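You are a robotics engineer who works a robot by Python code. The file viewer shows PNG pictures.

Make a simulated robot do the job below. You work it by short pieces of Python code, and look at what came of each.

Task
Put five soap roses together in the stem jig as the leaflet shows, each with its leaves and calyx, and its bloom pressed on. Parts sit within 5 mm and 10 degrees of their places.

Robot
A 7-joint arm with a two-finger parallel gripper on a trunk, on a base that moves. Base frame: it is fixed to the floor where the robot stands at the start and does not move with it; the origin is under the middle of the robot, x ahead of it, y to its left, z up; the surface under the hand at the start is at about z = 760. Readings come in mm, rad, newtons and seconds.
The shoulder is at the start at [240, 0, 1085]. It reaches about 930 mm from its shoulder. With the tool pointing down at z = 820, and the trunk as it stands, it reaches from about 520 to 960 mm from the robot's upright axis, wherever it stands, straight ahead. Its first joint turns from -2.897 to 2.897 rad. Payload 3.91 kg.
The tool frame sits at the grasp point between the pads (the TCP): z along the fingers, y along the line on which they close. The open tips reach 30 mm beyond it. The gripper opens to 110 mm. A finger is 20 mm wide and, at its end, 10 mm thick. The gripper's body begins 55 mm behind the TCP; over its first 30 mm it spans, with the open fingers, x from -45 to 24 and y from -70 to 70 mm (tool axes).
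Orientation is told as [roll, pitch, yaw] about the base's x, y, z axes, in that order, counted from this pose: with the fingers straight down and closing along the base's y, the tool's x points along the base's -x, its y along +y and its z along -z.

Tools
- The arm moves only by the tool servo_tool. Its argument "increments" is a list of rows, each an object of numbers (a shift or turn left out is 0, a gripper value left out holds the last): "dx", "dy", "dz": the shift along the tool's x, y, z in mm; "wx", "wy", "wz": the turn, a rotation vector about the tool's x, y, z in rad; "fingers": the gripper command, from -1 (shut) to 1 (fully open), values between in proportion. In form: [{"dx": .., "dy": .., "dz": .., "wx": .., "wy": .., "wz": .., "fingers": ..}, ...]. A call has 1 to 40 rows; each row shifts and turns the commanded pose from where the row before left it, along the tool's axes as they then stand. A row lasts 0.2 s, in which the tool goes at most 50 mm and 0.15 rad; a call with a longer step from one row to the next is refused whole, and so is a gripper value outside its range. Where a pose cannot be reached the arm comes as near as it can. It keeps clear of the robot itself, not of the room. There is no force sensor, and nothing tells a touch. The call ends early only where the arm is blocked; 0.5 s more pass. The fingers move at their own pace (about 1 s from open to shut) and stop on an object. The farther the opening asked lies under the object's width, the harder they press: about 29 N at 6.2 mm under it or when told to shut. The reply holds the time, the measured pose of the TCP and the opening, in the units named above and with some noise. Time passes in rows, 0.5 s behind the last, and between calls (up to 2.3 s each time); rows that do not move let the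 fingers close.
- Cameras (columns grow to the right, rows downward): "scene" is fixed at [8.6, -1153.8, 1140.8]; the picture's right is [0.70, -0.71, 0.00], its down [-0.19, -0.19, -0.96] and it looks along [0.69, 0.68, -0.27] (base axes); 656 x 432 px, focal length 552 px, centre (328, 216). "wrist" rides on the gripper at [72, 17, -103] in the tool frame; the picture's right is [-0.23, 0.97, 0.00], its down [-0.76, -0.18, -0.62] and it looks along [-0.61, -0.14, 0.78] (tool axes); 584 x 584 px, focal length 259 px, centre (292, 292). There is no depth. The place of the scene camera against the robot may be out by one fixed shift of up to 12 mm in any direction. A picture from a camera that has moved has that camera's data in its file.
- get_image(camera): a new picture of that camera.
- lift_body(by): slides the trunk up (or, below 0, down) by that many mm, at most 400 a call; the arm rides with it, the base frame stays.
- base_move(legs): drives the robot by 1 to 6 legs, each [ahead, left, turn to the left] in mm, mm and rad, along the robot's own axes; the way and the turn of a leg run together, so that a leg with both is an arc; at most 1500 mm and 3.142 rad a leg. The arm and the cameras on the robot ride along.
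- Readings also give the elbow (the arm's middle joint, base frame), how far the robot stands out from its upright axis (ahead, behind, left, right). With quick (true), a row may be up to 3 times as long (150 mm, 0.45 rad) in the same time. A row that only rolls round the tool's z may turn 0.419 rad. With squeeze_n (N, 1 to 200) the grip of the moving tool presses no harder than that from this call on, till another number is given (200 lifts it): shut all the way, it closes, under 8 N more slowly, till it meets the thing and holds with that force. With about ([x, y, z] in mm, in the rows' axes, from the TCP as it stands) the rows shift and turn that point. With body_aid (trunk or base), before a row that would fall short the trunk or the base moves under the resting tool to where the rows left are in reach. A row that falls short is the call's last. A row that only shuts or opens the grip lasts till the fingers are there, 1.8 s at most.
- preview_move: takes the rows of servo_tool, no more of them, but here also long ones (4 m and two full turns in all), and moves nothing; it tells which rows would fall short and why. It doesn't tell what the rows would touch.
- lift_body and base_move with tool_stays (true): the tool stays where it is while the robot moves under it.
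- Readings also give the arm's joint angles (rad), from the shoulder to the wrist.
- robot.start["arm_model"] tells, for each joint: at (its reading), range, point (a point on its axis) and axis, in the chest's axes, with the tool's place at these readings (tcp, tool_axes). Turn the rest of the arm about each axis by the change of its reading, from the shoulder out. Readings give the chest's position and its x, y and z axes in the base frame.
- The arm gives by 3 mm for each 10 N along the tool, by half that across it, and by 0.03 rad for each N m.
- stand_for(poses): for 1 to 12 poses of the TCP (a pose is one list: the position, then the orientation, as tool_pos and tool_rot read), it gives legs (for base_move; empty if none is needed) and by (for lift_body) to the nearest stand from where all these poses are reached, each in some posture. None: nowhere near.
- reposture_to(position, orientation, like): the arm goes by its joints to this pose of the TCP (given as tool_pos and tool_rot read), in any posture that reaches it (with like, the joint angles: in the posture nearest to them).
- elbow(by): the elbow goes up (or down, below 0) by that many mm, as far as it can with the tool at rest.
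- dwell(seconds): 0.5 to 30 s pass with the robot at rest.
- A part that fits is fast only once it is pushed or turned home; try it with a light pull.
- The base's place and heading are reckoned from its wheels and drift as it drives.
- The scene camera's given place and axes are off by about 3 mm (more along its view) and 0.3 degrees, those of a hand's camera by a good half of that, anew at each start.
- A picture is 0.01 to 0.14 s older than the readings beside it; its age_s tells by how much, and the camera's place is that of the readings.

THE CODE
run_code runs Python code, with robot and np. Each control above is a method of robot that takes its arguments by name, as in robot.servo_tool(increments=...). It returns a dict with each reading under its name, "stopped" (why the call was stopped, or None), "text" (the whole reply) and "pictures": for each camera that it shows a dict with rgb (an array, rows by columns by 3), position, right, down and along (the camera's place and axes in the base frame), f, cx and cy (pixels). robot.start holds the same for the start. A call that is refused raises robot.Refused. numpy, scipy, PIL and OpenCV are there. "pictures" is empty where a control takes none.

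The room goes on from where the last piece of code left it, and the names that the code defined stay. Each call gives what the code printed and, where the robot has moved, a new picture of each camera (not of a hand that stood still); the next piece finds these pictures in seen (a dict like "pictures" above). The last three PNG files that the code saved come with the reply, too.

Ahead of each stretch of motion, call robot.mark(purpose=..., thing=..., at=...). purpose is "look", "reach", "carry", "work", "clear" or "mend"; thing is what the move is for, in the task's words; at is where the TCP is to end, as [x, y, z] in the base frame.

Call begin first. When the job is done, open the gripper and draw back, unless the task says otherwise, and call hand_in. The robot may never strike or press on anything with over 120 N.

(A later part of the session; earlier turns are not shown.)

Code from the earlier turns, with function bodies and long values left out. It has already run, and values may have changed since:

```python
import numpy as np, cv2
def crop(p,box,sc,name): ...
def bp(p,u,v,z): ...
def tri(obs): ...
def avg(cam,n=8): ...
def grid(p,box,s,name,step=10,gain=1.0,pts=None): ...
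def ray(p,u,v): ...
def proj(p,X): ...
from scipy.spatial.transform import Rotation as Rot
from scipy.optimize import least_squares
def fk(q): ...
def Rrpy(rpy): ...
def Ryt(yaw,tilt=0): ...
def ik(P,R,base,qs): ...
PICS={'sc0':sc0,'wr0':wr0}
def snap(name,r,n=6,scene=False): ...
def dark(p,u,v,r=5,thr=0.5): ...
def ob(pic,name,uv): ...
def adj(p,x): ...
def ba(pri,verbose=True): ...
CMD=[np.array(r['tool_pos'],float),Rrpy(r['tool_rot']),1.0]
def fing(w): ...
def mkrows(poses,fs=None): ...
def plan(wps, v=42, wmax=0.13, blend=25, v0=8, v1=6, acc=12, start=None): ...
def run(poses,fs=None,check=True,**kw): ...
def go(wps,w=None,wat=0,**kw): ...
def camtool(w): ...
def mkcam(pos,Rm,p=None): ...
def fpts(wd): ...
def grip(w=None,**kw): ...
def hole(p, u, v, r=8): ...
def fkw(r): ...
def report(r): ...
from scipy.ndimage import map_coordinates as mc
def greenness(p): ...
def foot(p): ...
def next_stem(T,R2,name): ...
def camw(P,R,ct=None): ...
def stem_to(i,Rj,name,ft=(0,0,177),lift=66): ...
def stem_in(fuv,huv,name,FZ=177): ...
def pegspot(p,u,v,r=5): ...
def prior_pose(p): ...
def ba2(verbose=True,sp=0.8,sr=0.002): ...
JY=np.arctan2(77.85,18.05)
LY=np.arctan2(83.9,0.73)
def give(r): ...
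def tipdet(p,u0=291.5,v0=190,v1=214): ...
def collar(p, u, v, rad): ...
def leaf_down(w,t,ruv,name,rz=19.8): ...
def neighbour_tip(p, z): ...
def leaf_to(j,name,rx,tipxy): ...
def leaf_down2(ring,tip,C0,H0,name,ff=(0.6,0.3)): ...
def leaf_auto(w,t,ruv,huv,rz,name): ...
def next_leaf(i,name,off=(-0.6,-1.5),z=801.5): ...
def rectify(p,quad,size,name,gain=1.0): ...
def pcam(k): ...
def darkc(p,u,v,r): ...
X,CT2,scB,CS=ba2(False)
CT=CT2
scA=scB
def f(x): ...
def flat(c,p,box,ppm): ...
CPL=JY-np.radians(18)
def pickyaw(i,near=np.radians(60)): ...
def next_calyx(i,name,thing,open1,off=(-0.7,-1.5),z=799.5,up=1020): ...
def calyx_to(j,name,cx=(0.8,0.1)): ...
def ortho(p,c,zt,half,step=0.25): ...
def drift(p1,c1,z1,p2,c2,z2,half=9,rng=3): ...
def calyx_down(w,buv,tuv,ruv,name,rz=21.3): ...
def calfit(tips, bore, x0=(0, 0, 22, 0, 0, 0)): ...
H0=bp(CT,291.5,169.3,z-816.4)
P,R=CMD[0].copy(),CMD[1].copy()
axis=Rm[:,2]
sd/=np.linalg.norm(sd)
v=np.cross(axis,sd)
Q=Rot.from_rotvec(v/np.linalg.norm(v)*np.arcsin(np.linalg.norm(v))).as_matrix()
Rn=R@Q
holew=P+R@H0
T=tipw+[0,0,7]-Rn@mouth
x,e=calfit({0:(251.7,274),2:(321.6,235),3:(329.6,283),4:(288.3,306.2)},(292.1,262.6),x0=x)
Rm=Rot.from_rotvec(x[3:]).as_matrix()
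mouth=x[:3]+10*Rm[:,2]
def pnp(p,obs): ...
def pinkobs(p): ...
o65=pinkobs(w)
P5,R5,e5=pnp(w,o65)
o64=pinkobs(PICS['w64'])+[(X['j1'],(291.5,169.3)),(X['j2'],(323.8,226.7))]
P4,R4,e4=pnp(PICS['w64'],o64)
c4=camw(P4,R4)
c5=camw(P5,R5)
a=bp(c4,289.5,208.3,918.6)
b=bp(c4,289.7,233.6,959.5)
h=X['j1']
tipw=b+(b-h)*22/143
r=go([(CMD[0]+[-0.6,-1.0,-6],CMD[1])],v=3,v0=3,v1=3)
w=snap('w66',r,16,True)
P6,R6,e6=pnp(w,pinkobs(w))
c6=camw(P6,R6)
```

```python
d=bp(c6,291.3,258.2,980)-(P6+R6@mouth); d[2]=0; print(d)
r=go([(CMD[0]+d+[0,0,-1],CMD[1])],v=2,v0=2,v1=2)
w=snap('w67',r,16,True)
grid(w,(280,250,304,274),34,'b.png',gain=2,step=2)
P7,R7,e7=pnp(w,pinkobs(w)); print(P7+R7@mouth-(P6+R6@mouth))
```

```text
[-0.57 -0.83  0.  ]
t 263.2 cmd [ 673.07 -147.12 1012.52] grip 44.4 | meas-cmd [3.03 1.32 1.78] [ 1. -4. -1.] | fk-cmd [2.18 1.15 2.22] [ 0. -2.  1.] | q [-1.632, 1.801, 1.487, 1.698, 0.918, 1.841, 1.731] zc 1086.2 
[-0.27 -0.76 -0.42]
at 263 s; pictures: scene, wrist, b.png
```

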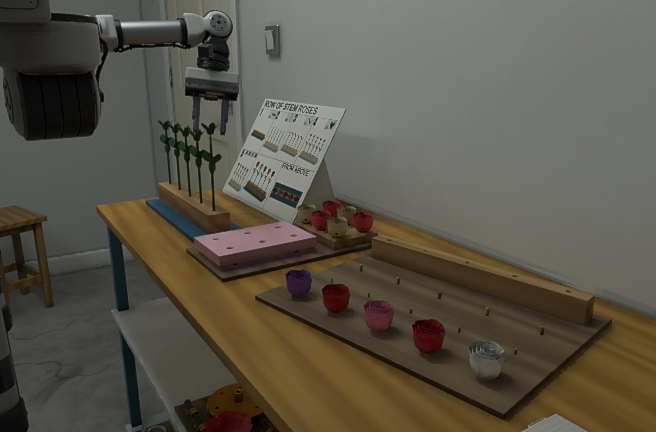

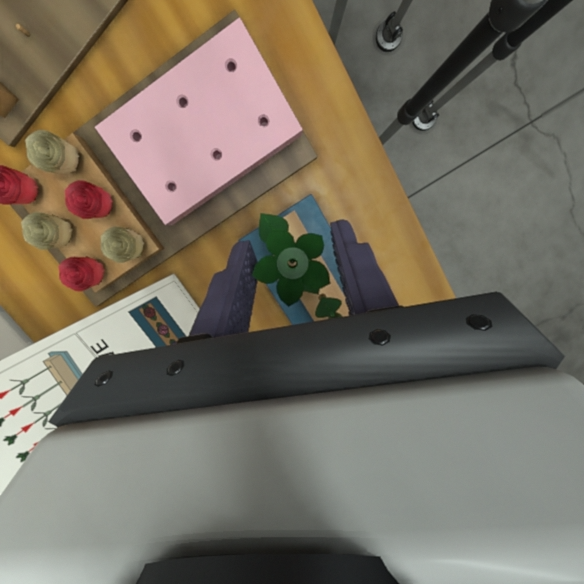

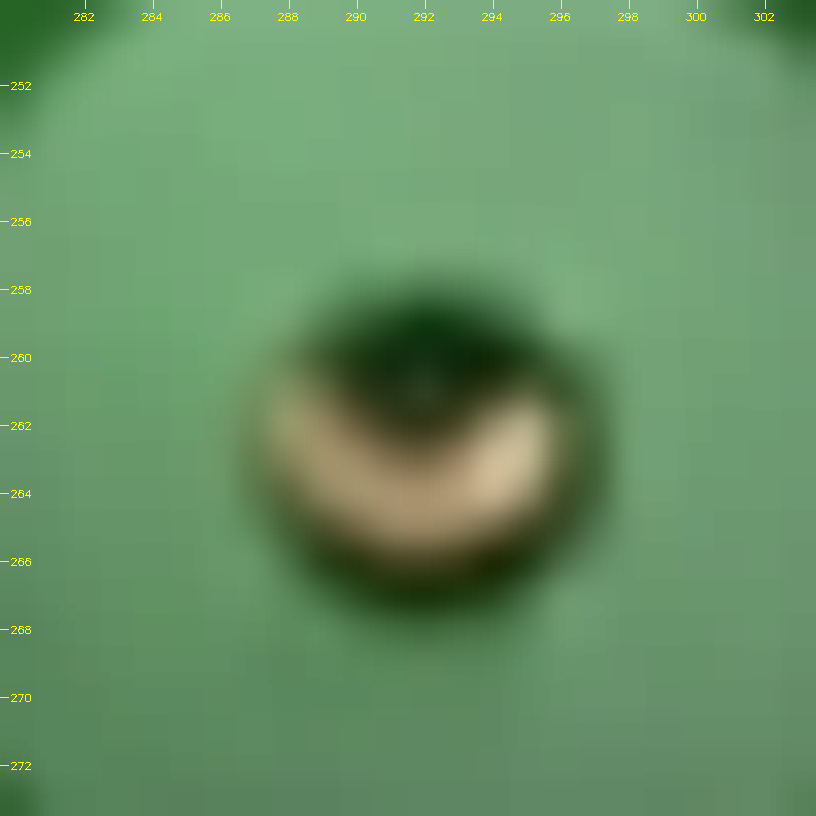

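```python
g0=give(r); sl=(h-b)/143.2; print(sl)
robot.mark(purpose='work',thing='calyx',at=(CMD[0]+[-6,-5,-25]).tolist())
r=go([(CMD[0]+[-0.2,-0.15,-9],CMD[1])],v=2.5,v0=2,v1=2.5)
w=snap('w68',r,10,True); print('give',give(r)-g0)
grid(w,(242,210,342,310),7,'a.png',gain=2,step=10)
grid(w,(280,250,304,274),24,'b.png',gain=2,step=2)
grid(PICS['w68s'],(195,118,225,148),20,'c.png',gain=1.8,step=2)
```

```text
[-0.04 -0.03 -1.  ]
t 264.3 cmd [ 672.87 -147.27 1003.52] grip 44.4 | meas-cmd [2.33 1.47 1.28] [ 0. -2. -0.] | fk-cmd [2.54 1.14 2.76] [ 1. -2. -1.] | q [-1.632, 1.789, 1.497, 1.705, 0.932, 1.831, 1.733] zc 1086.2 
give 0.5366952527696185
at 264 s; pictures: scene, wrist, a.png, b.png, c.png
```

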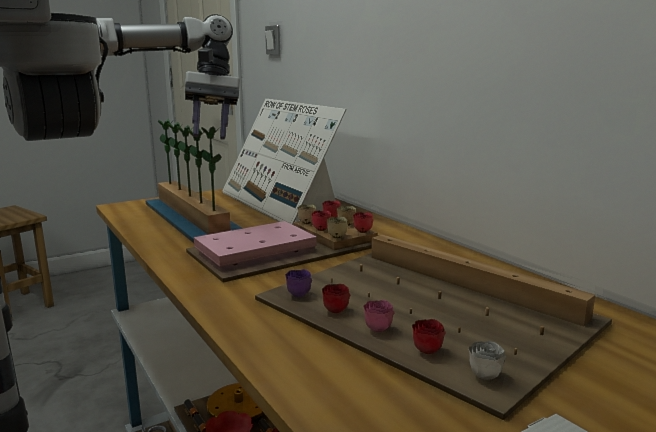

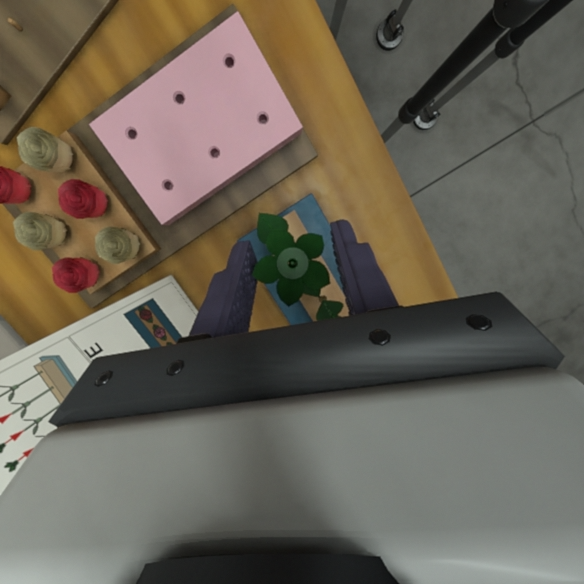

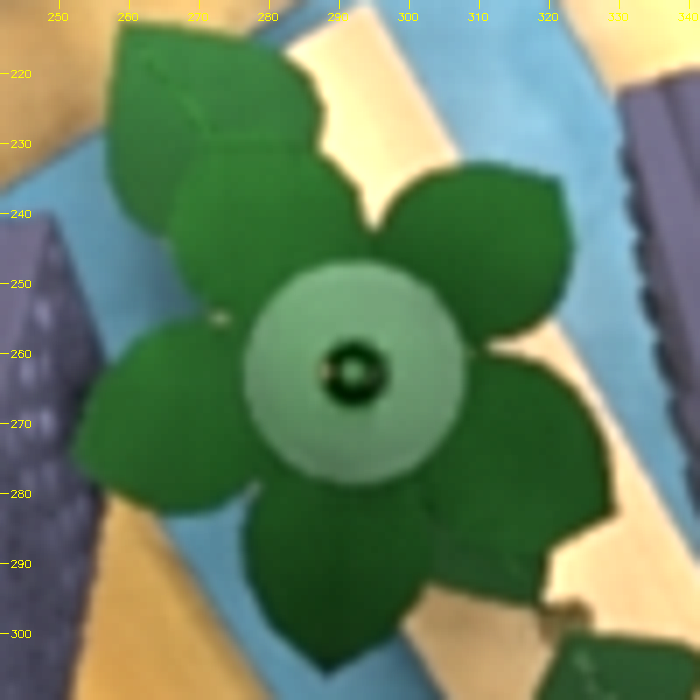

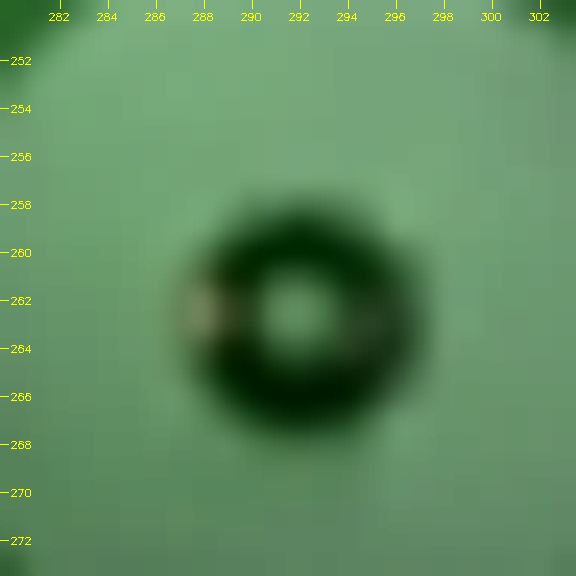

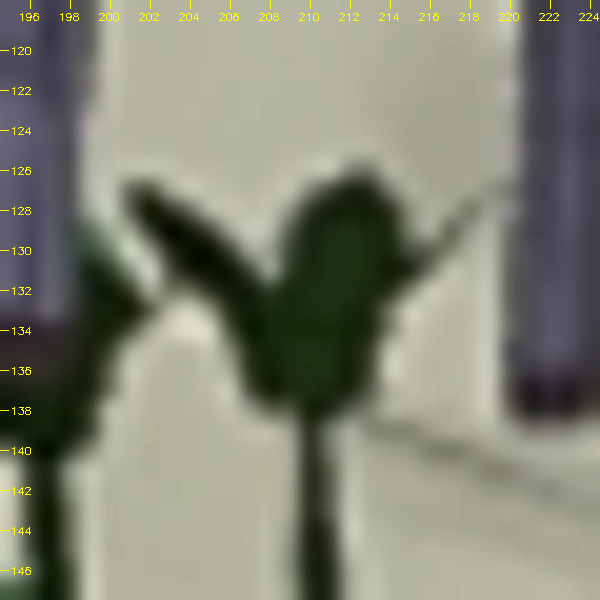

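```python
ax=CMD[1]@Rm[:,2]; v=np.cross(ax,[0,0,-1]); Rn=Rot.from_rotvec(v).as_matrix()@CMD[1]
M=CMD[0]+CMD[1]@mouth; T1=M+[-5.8,-3.6,-12]-Rn@mouth
r=go([(T1,Rn,3.5),(T1+[0,0,-5],Rn,2.5)],blend=2,v0=2.5,v1=2)
w=snap('w69',r,10,True); print('give',give(r)-g0)
P9,R9,e9=pnp(w,pinkobs(w)); print(P9+R9@mouth,X['j1'])
grid(w,(242,200,342,320),7,'a.png',gain=2,step=10)
grid(PICS['w69s'],(150,105,235,220),9,'c.png',gain=1.8,step=10)
```

```text
t 265.9 cmd [ 666.18 -151.3   986.65] grip 44.4 | meas-cmd [2.92 1.8  5.65] [-3.  1.  2.] | fk-cmd [2.84 1.15 6.23] [-3.  2.  0.] | q [-1.66, 1.78, 1.51, 1.763, 0.958, 1.78, 1.726] zc 1087.5 
give 4.010927563572068
[ 666.01 -151.15  961.79] [ 666.69 -150.76  816.33]
at 266 s; pictures: scene, wrist, a.png, c.png
```

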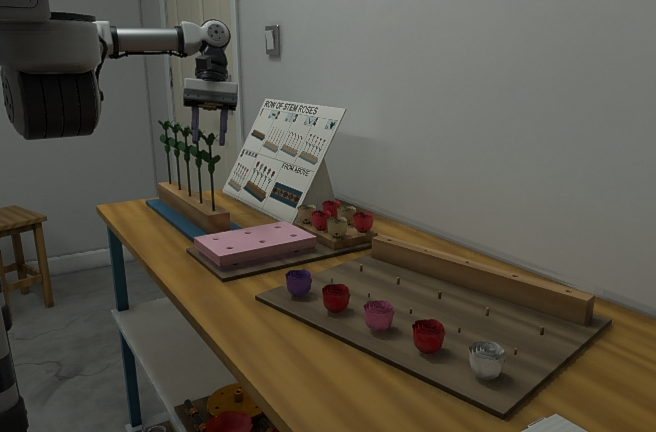

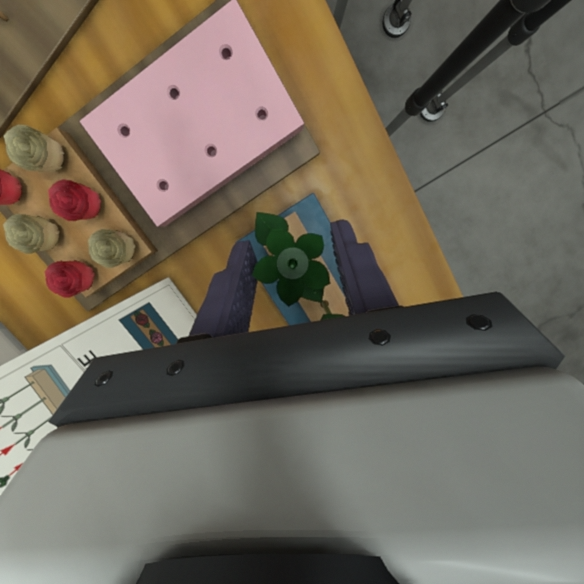

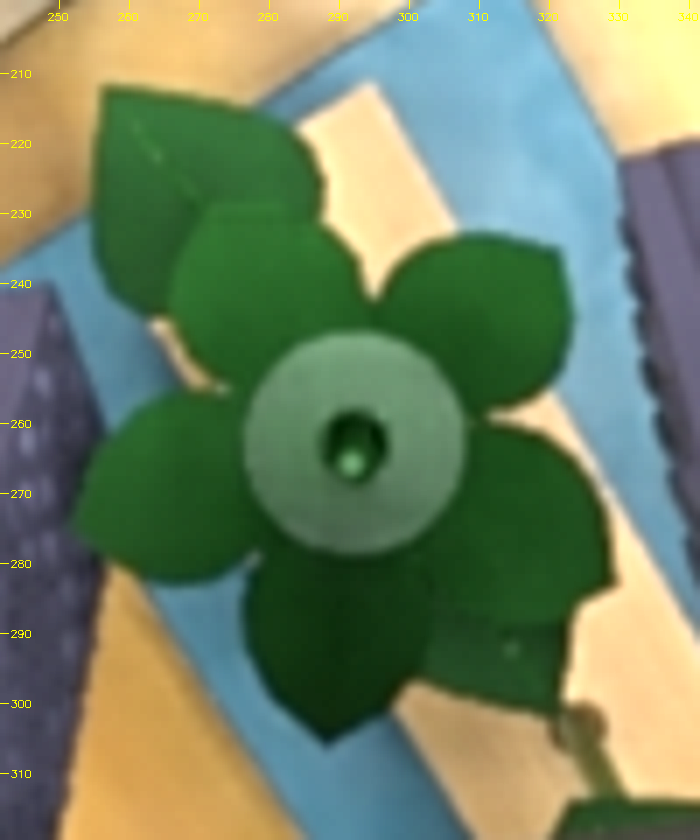

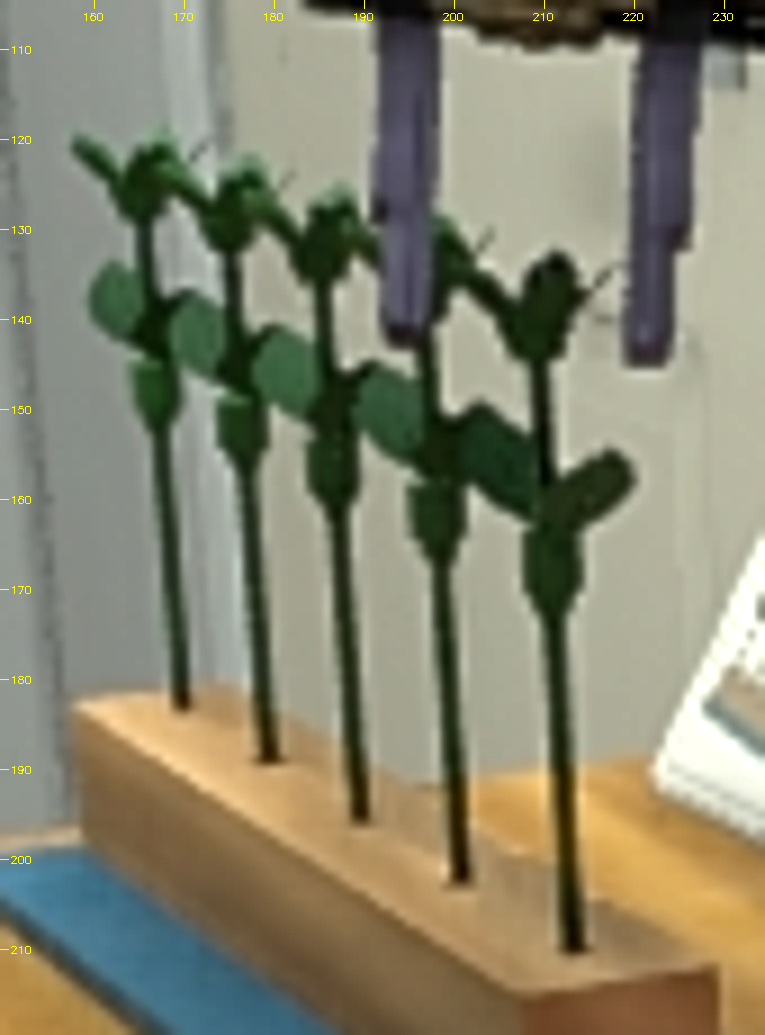

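```python
c9=camw(P9,R9); a=bp(c9,256.3,211.8,944.7); b=bp(c9,320.6,301.8,944.7); print(a,b,np.linalg.norm(a-b),'turn',np.degrees(np.arctan2(*(b-a)[1::-1])-JY))
grid(PICS['w45'],(385,130,530,265),8,'a.png',gain=2.0)
grid(PICS['w60'],(255,0,440,135),7,'b.png',gain=1.6)
s=PICS['w69s']; grid(s,(410,310,515,390),12,'c.png',gain=1.5,step=5)
```

```text
[ 661.66 -187.47  944.7 ] [ 673.06 -114.95  944.7 ] 73.41263157377587 turn 4.118389097261402
at 266 s; pictures: a.png, b.png, c.png
```

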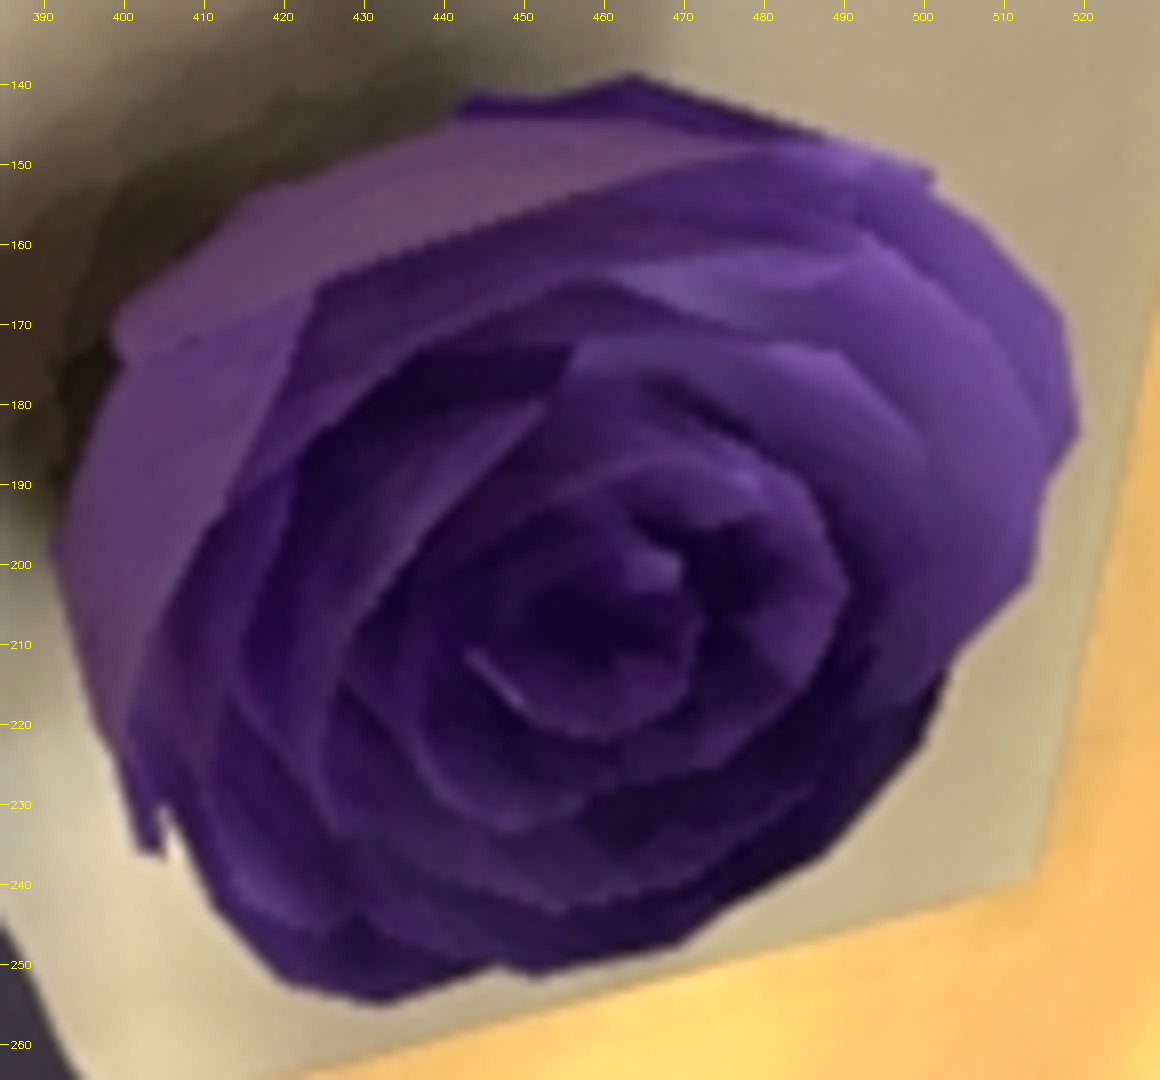

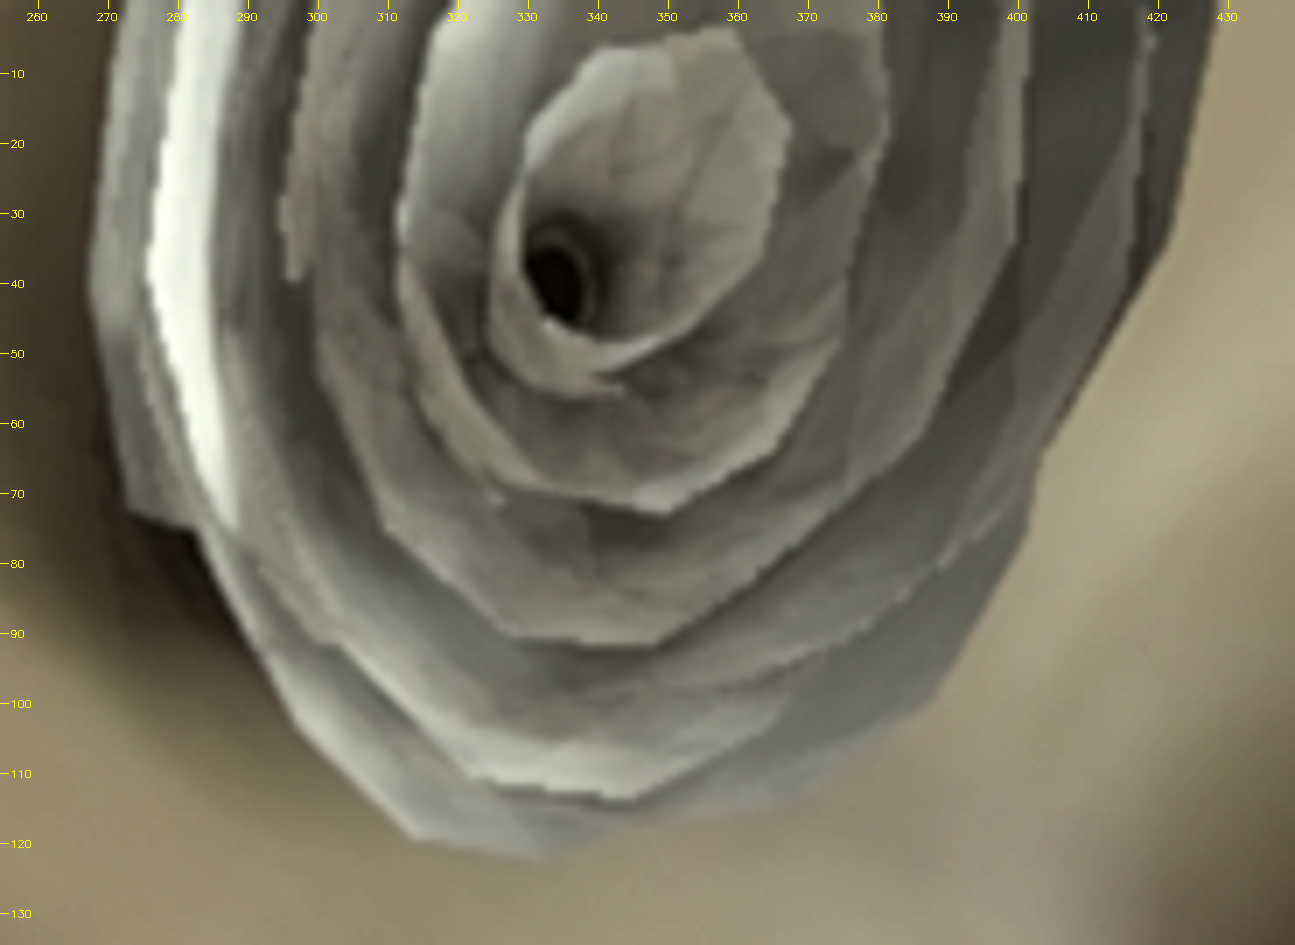

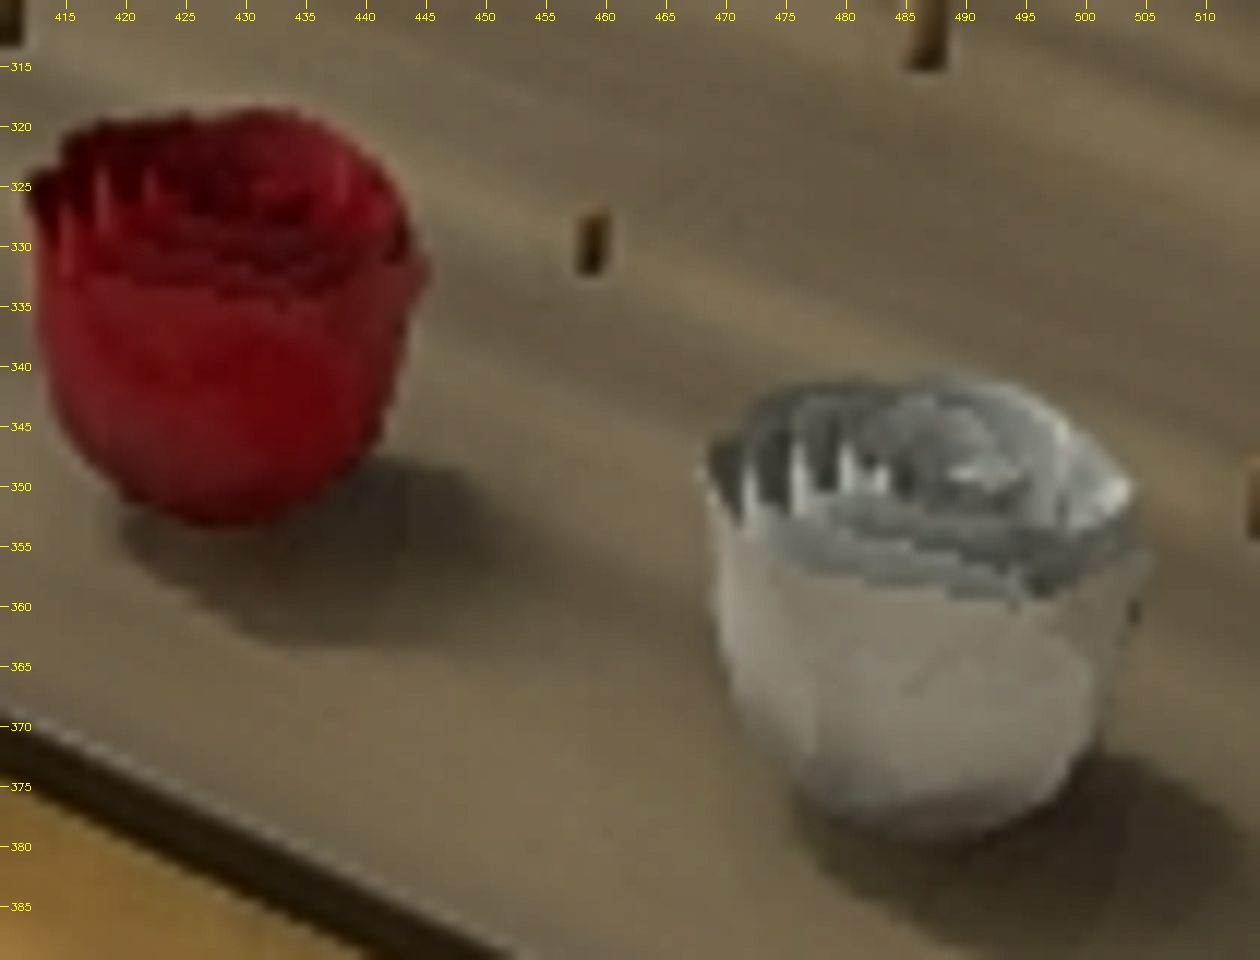

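```python
# pegs seen in the close views
def mask(p,col):
    g=p['f32']; R_,G_,B_=g[...,0],g[...,1],g[...,2]; s=R_+G_+B_+6
    if col=='purple': return (B_>G_*1.02+1)&((R_-G_)/s>0.035)&((B_-G_)/s>0.012)
    if col=='red': return ((R_-G_)/s>0.25)
    if col=='pink': return ((R_-G_)/s>0.09)&(B_>G_*0.98)
views={'purple':['w1','w45','w51','sc0'],'pink':['w1','w54','w57','sc0','w2'],'red':['w1','w51','sc0']}
cent={'purple':(563,-537.5),'red':(562.3,-621.5),'pink':(561.5,-705.5)}
for col,vs in views.items():
    c0=cent[col]; a=np.arange(-30,30.1,0.5); zs=np.arange(762,822,1.0)
    gx,gy,gz=np.meshgrid(c0[0]+a,c0[1]+a,zs,indexing='ij'); Pv=np.stack([gx,gy,gz],-1).reshape(-1,3); ok=np.ones(len(Pv),bool)
    for k in vs:
        c=scA if k=='sc0' else CS.get(k) or pcam(k); m=cv2.morphologyEx(mask(PICS[k],col).astype(np.uint8),cv2.MORPH_CLOSE,np.ones((5,5),np.uint8)).astype(np.float32)
        uv=proj(c,Pv); ins=(uv[:,0]>0)&(uv[:,0]<m.shape[1]-1)&(uv[:,1]>0)&(uv[:,1]<min(m.shape[0]-1,288 if k!='sc0' else 999))
        val=mc(m,[uv[:,1],uv[:,0]],order=1); ok&=(~ins)|(val>0.5)
    V=ok.reshape(gx.shape); print(col)
    for iz in range(0,len(zs),4):
        s=V[:,:,iz]
        if s.sum(): print('  z',zs[iz],'r %.1f'%np.sqrt(s.sum()*0.25/np.pi),'c %.1f %.1f'%(gx[:,:,iz][s].mean(),gy[:,:,iz][s].mean()))
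c=pcam('w60')
for z in (775,780,785,790,800,808): print(z,bp(c,333.3,40.3,z),bp(c,346,29,z))
grid(PICS['w51'],(315,0,560,300),4,'a.png',gain=2.0)
```

```text
purple
  z 762.0 r 4.9 c 574.1 -531.0
  z 766.0 r 9.3 c 570.8 -533.1
  z 770.0 r 12.8 c 568.4 -535.6
  z 774.0 r 15.4 c 566.8 -536.8
  z 778.0 r 17.2 c 566.1 -537.4
  z 782.0 r 18.5 c 566.2 -537.7
  z 786.0 r 19.5 c 566.3 -537.7
  z 790.0 r 20.3 c 566.5 -537.9
  z 794.0 r 20.8 c 566.6 -537.7
  z 798.0 r 21.4 c 566.6 -537.3
  z 802.0 r 21.0 c 566.4 -537.7
  z 806.0 r 18.1 c 565.5 -540.4
  z 810.0 r 13.3 c 563.4 -544.1
  z 814.0 r 7.8 c 561.2 -548.0
  z 818.0 r 0.7 c 555.6 -550.4
pink
  z 766.0 r 5.7 c 568.8 -704.3
  z 770.0 r 10.1 c 566.9 -705.6
  z 774.0 r 13.7 c 565.2 -706.5
  z 778.0 r 16.2 c 564.7 -706.3
  z 782.0 r 18.1 c 564.8 -705.8
  z 786.0 r 19.5 c 564.6 -705.2
  z 790.0 r 20.5 c 564.7 -704.8
  z 794.0 r 21.3 c 565.1 -704.3
  z 798.0 r 21.5 c 565.1 -704.6
  z 802.0 r 21.0 c 565.0 -705.7
  z 806.0 r 18.2 c 564.2 -707.3
  z 810.0 r 13.4 c 562.2 -709.4
  z 814.0 r 8.0 c 560.4 -711.9
  z 818.0 r 0.4 c 559.8 -714.0
red
  z 762.0 r 2.7 c 574.0 -617.9
  z 766.0 r 8.1 c 571.4 -619.5
  z 770.0 r 12.1 c 569.2 -621.3
  z 774.0 r 15.4 c 566.6 -623.2
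  z 778.0 r 18.2 c 564.7 -624.8
  z 782.0 r 19.7 c 564.4 -625.1
  z 786.0 r 20.6 c 564.6 -624.5
  z 790.0 r 21.2 c 564.9 -623.4
  z 794.0 r 21.4 c 565.5 -622.4
  z 798.0 r 21.2 c 565.8 -621.8
  z 802.0 r 20.4 c 565.7 -621.4
  z 806.0 r 17.9 c 564.5 -621.9
  z 810.0 r 13.6 c 561.6 -624.1
  z 814.0 r 8.6 c 558.4 -626.4
  z 818.0 r 1.8 c 551.7 -626.5
775 [ 562.99 -873.31  775.  ] [ 558.84 -870.37  775.  ]
780 [ 563.63 -873.69  780.  ] [ 559.64 -870.87  780.  ]
785 [ 564.27 -874.07  785.  ] [ 560.44 -871.36  785.  ]
790 [ 564.91 -874.46  790.  ] [ 561.23 -871.86  790.  ]
800 [ 566.18 -875.22  800.  ] [ 562.83 -872.84  800.  ]
808 [ 567.2  -875.83  808.  ] [ 564.11 -873.64  808.  ]
at 266 s; pictures: a.png
```

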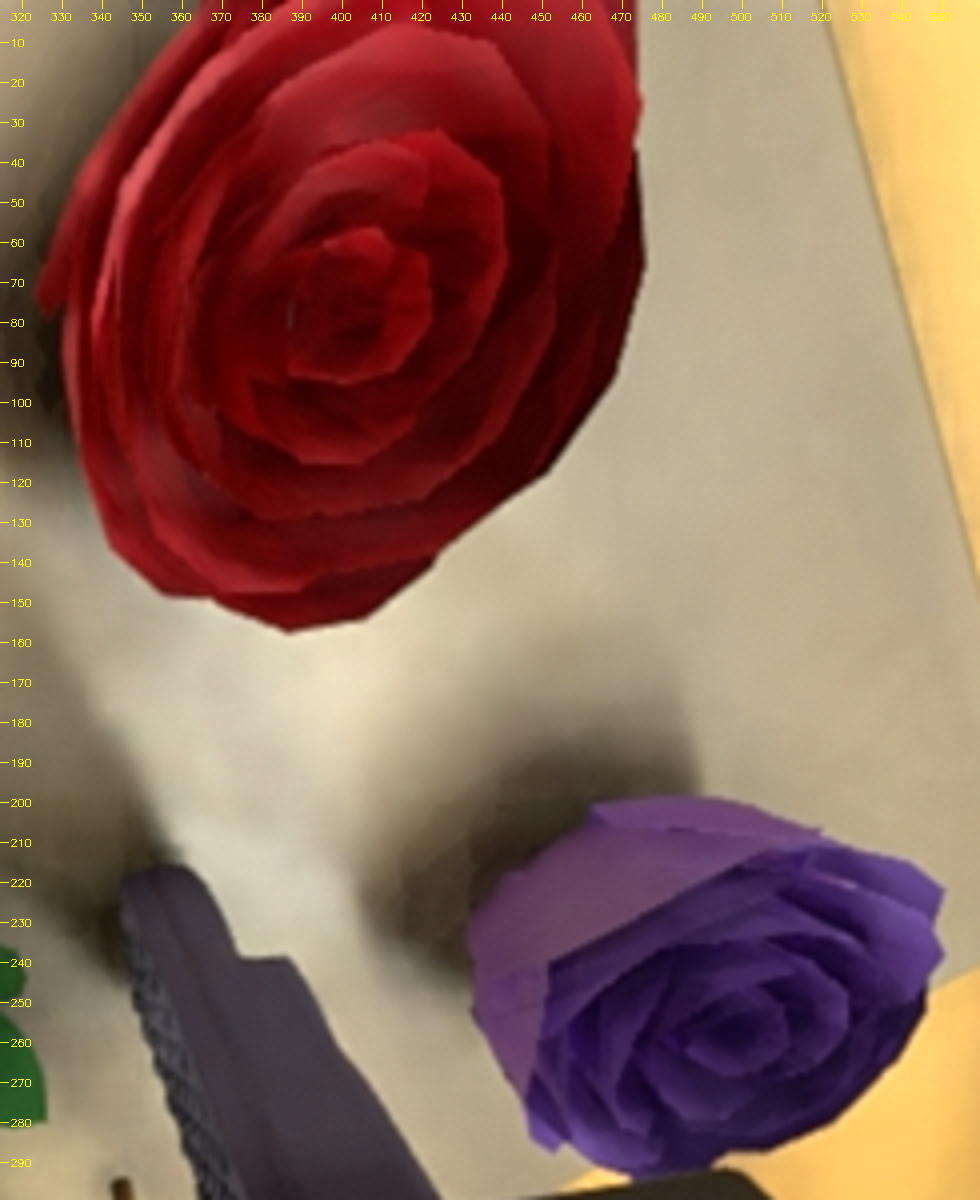

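```python
BLM={i:np.array([566.3-0.7*(i-1),-537.6-83.95*(i-1),0]) for i in range(1,6)}
BPK=CPL+(LY-JY)
def next_bloom(i,name,thing,off=(-0.8,-1.8),z=816,up=1022):
    P0=CMD[0].copy(); R0_=CMD[1]
    robot.mark(purpose='clear',thing=thing,at=[float(P0[0]),float(P0[1]),up+5])
    r=grip(62); wa=snap(name+'a',r,4,True)
    T=np.array([BLM[i][0]+off[0],BLM[i][1]+off[1],z]); RL=Ryt(BPK)
    robot.mark(purpose='reach',thing='bloom',at=T.tolist())
    wps=[([P0[0],P0[1],up],R0_,20),([P0[0]-7,P0[1]-30,up+14],R0_)]
    if P0[1]>-120: wps+=[([645,-195,up+6],R0_)]
    r=go(wps+[(T+[3,18,80],RL),(T+[0,0,45],RL,25),(T,RL,14)],blend=14)
    w=snap(name,r,8,True)
    grid(wa,(222,160,362,330),5,'a.png',gain=1.6)
    grid(w,(222,190,362,330),7,'b.png',gain=2.0,step=10,pts=[proj(CT,[0,0,11])])
    grid(PICS[name+'s'],(145,100,235,220),9,'c.png',gain=1.7)
    return w
w=next_bloom(2,'w70','calyx',up=1026)
```

```text
t 266.9 cmd [ 666.18 -151.3   986.65] grip 62.0 | meas-cmd [2.12 1.1  2.35] [-3.  1.  2.] | fk-cmd [2.09 1.18 2.62] [-2.  2.  1.] | q [-1.662, 1.777, 1.515, 1.768, 0.963, 1.775, 1.726] zc 1087.2 
t 271.5 cmd [ 564.8  -623.35  816.  ] grip 62.0 | meas-cmd [0.9  1.95 2.3 ] [-4. -2. -5.] | fk-cmd [0.96 0.94 1.31] [-2. -1. -6.] | q [-0.475, 1.763, 1.861, 2.196, 1.583, 1.223, -0.026] zc 1086.0
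at 272 s; pictures: scene, wrist, a.png, b.png, c.png
```

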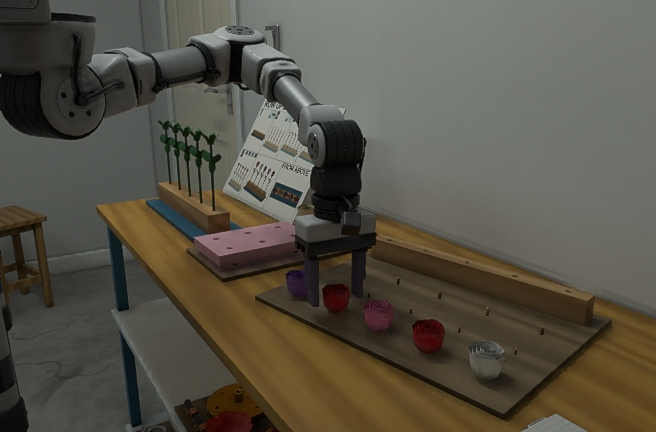

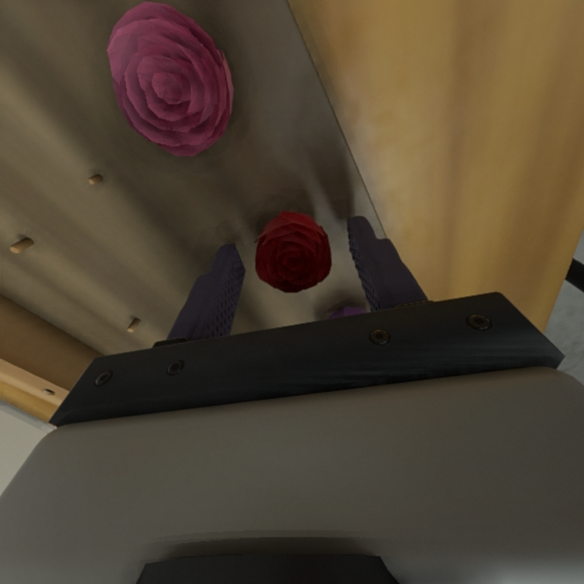

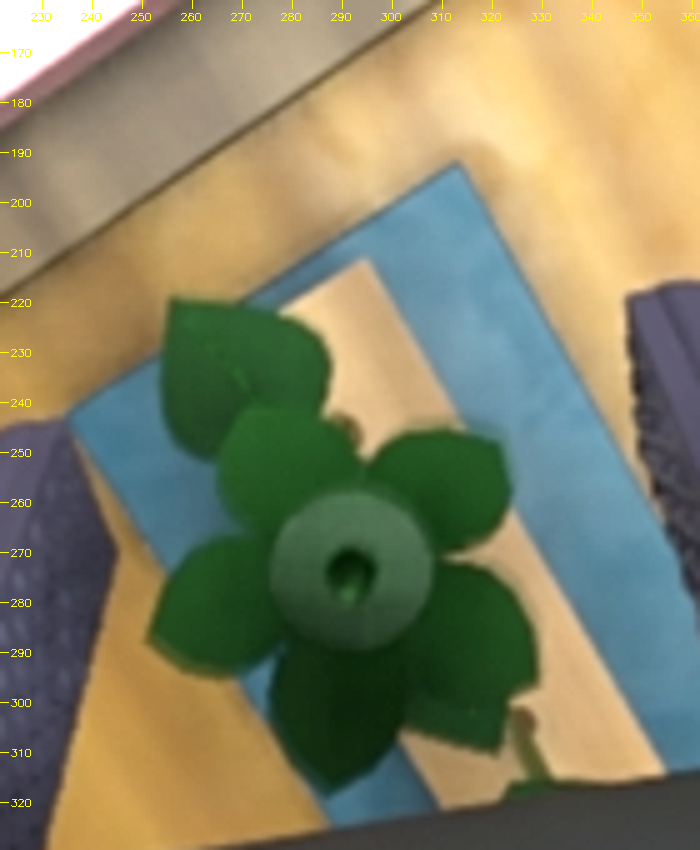

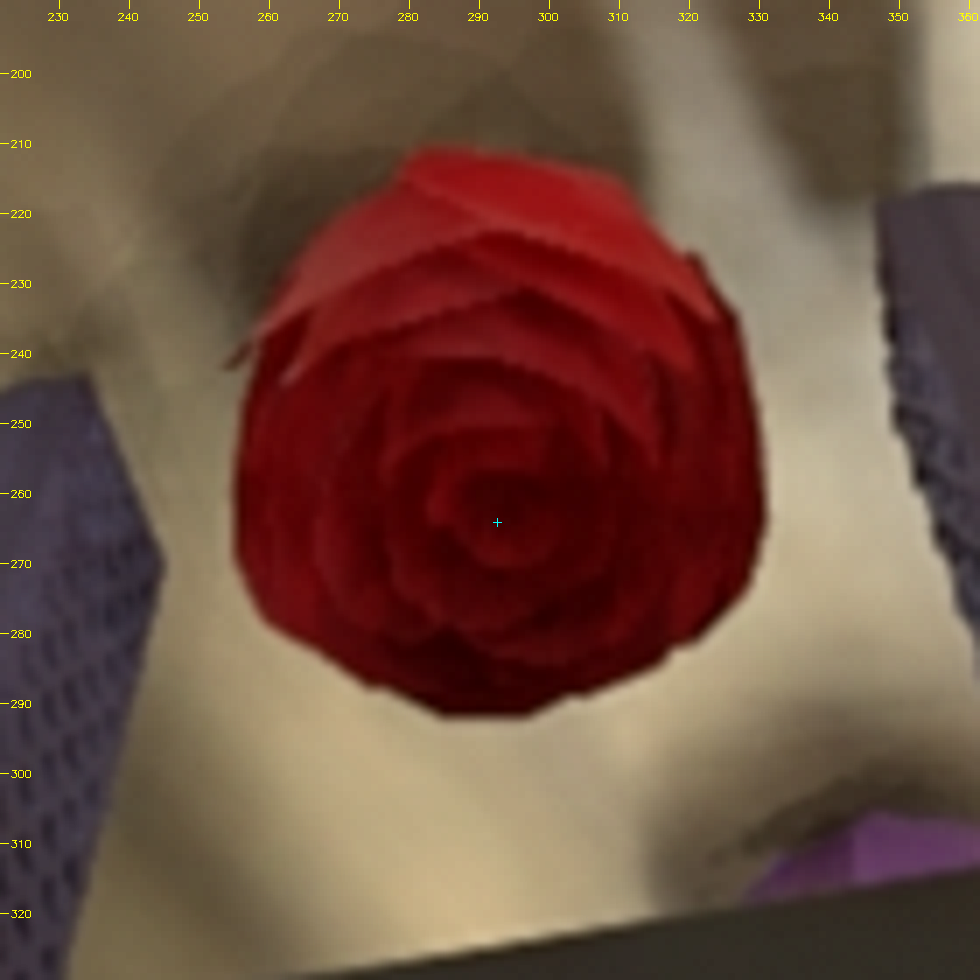

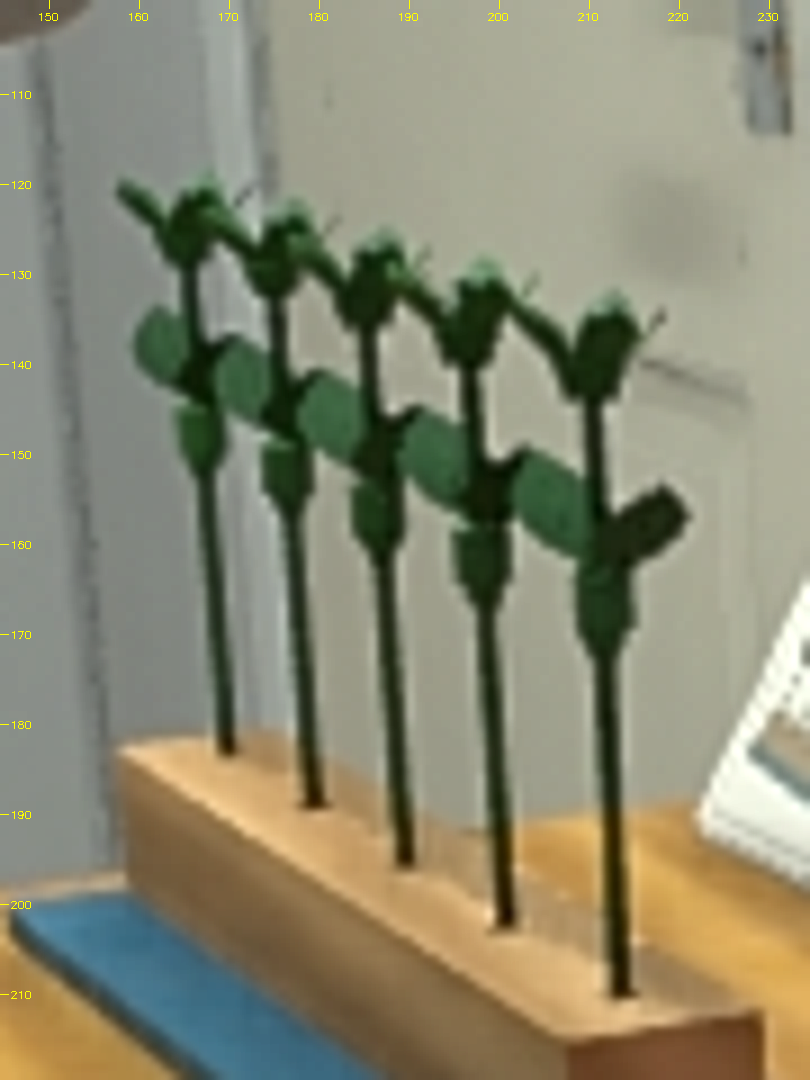

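```python
r=grip(None,squeeze_n=16)
wg=snap('w71',r,8,True)
assert 36<r['grip_width']<52
PG=CMD[0].copy()
robot.mark(purpose='carry',thing='bloom',at=[738,159,1016])
r=go([(PG+[0,0,25],CMD[1],8),(PG+[0,0,62],CMD[1],16)],blend=3,v0=3,v1=8)
w=snap('w72',r,8,True)
grid(wg,(222,190,362,330),6,'a.png',gain=2.0,step=10,pts=[proj(CT,[0,0,11])])
grid(w,(222,160,362,310),7,'b.png',gain=2.0,step=10)
grid(PICS['w72s'],(305,215,375,320),10,'c.png',gain=1.8,step=5)
```

```text
t 272.9 cmd [ 564.8  -623.35  816.  ] grip 42.1 | meas-cmd [0.9  1.95 2.4 ] [-4. -2. -5.] | fk-cmd [1.32 0.81 1.31] [-3. -3. -7.] | q [-0.475, 1.763, 1.861, 2.196, 1.585, 1.223, -0.026] zc 1086.0 
t 274.5 cmd [ 564.8  -623.35  878.  ] grip 42.1 | meas-cmd [1.2  3.55 2.1 ] [-4. -2. -5.] | fk-cmd [1.61 1.99 1.63] [-2. -3. -5.] | q [-0.52, 1.845, 1.716, 2.215, 1.436, 1.292, 0.012] zc 1086.0
at 275 s; pictures: scene, wrist, a.png, b.png, c.png
```

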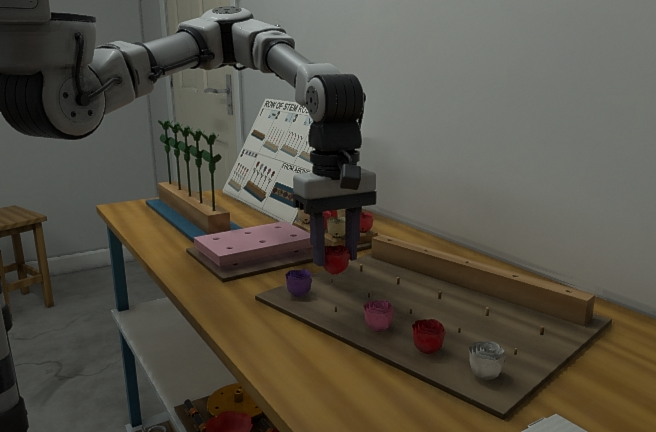

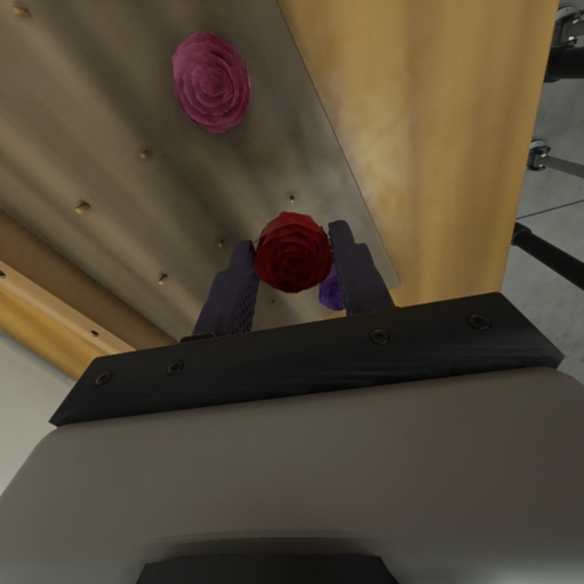

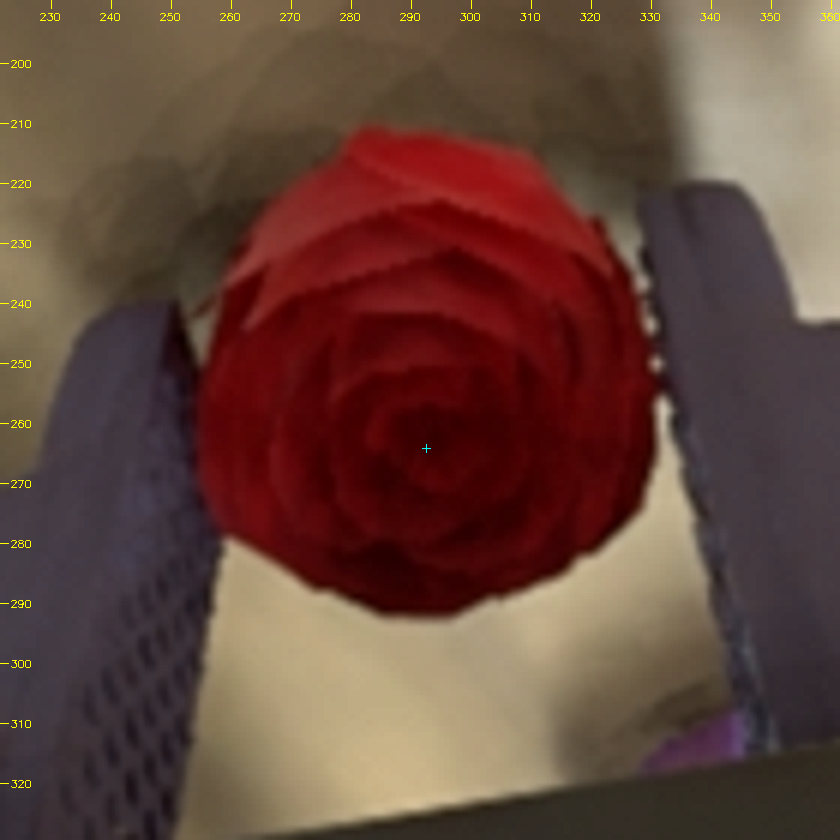

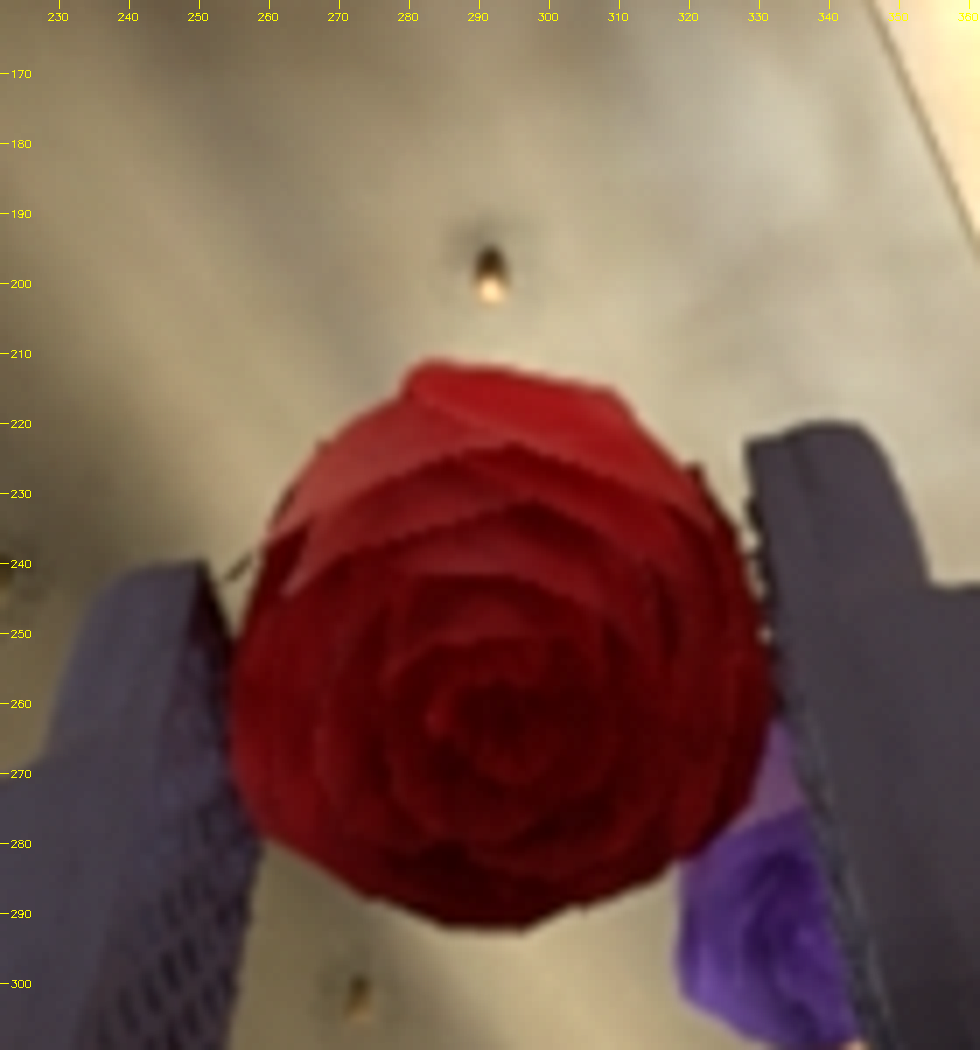

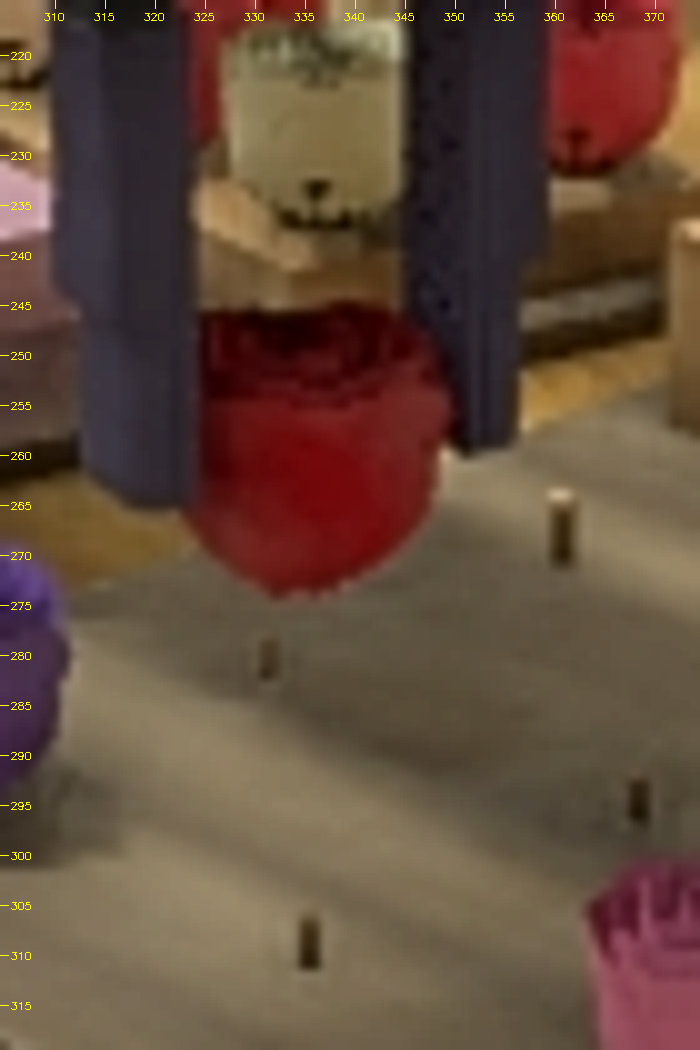

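```python
grid(wg,(0,160,160,345),6,'a.png',gain=2.0,step=10,pts=proj(pcam('w71'),[X['g2'],X['g3']]))
grid(w,(60,135,240,345),5,'b.png',gain=2.0,step=10,pts=proj(pcam('w72'),[X['g2'],X['g3'],X['s2b']]))
print(tri([(pcam('w72'),291.7,200.8),(scA,335.4,305.6)]),tri([(pcam('w72'),291.6,196.3),(scA,335.4,311)]))
```

```text
(array([ 566.02, -620.93,  776.41]), [array([-0.5, -0.2]), array([-0.3, -0. ])]) (array([ 565.65, -621.49,  767.8 ]), [array([-0.4, -0.1]), array([-0.2, -0. ])])
at 275 s; pictures: a.png, b.png
```

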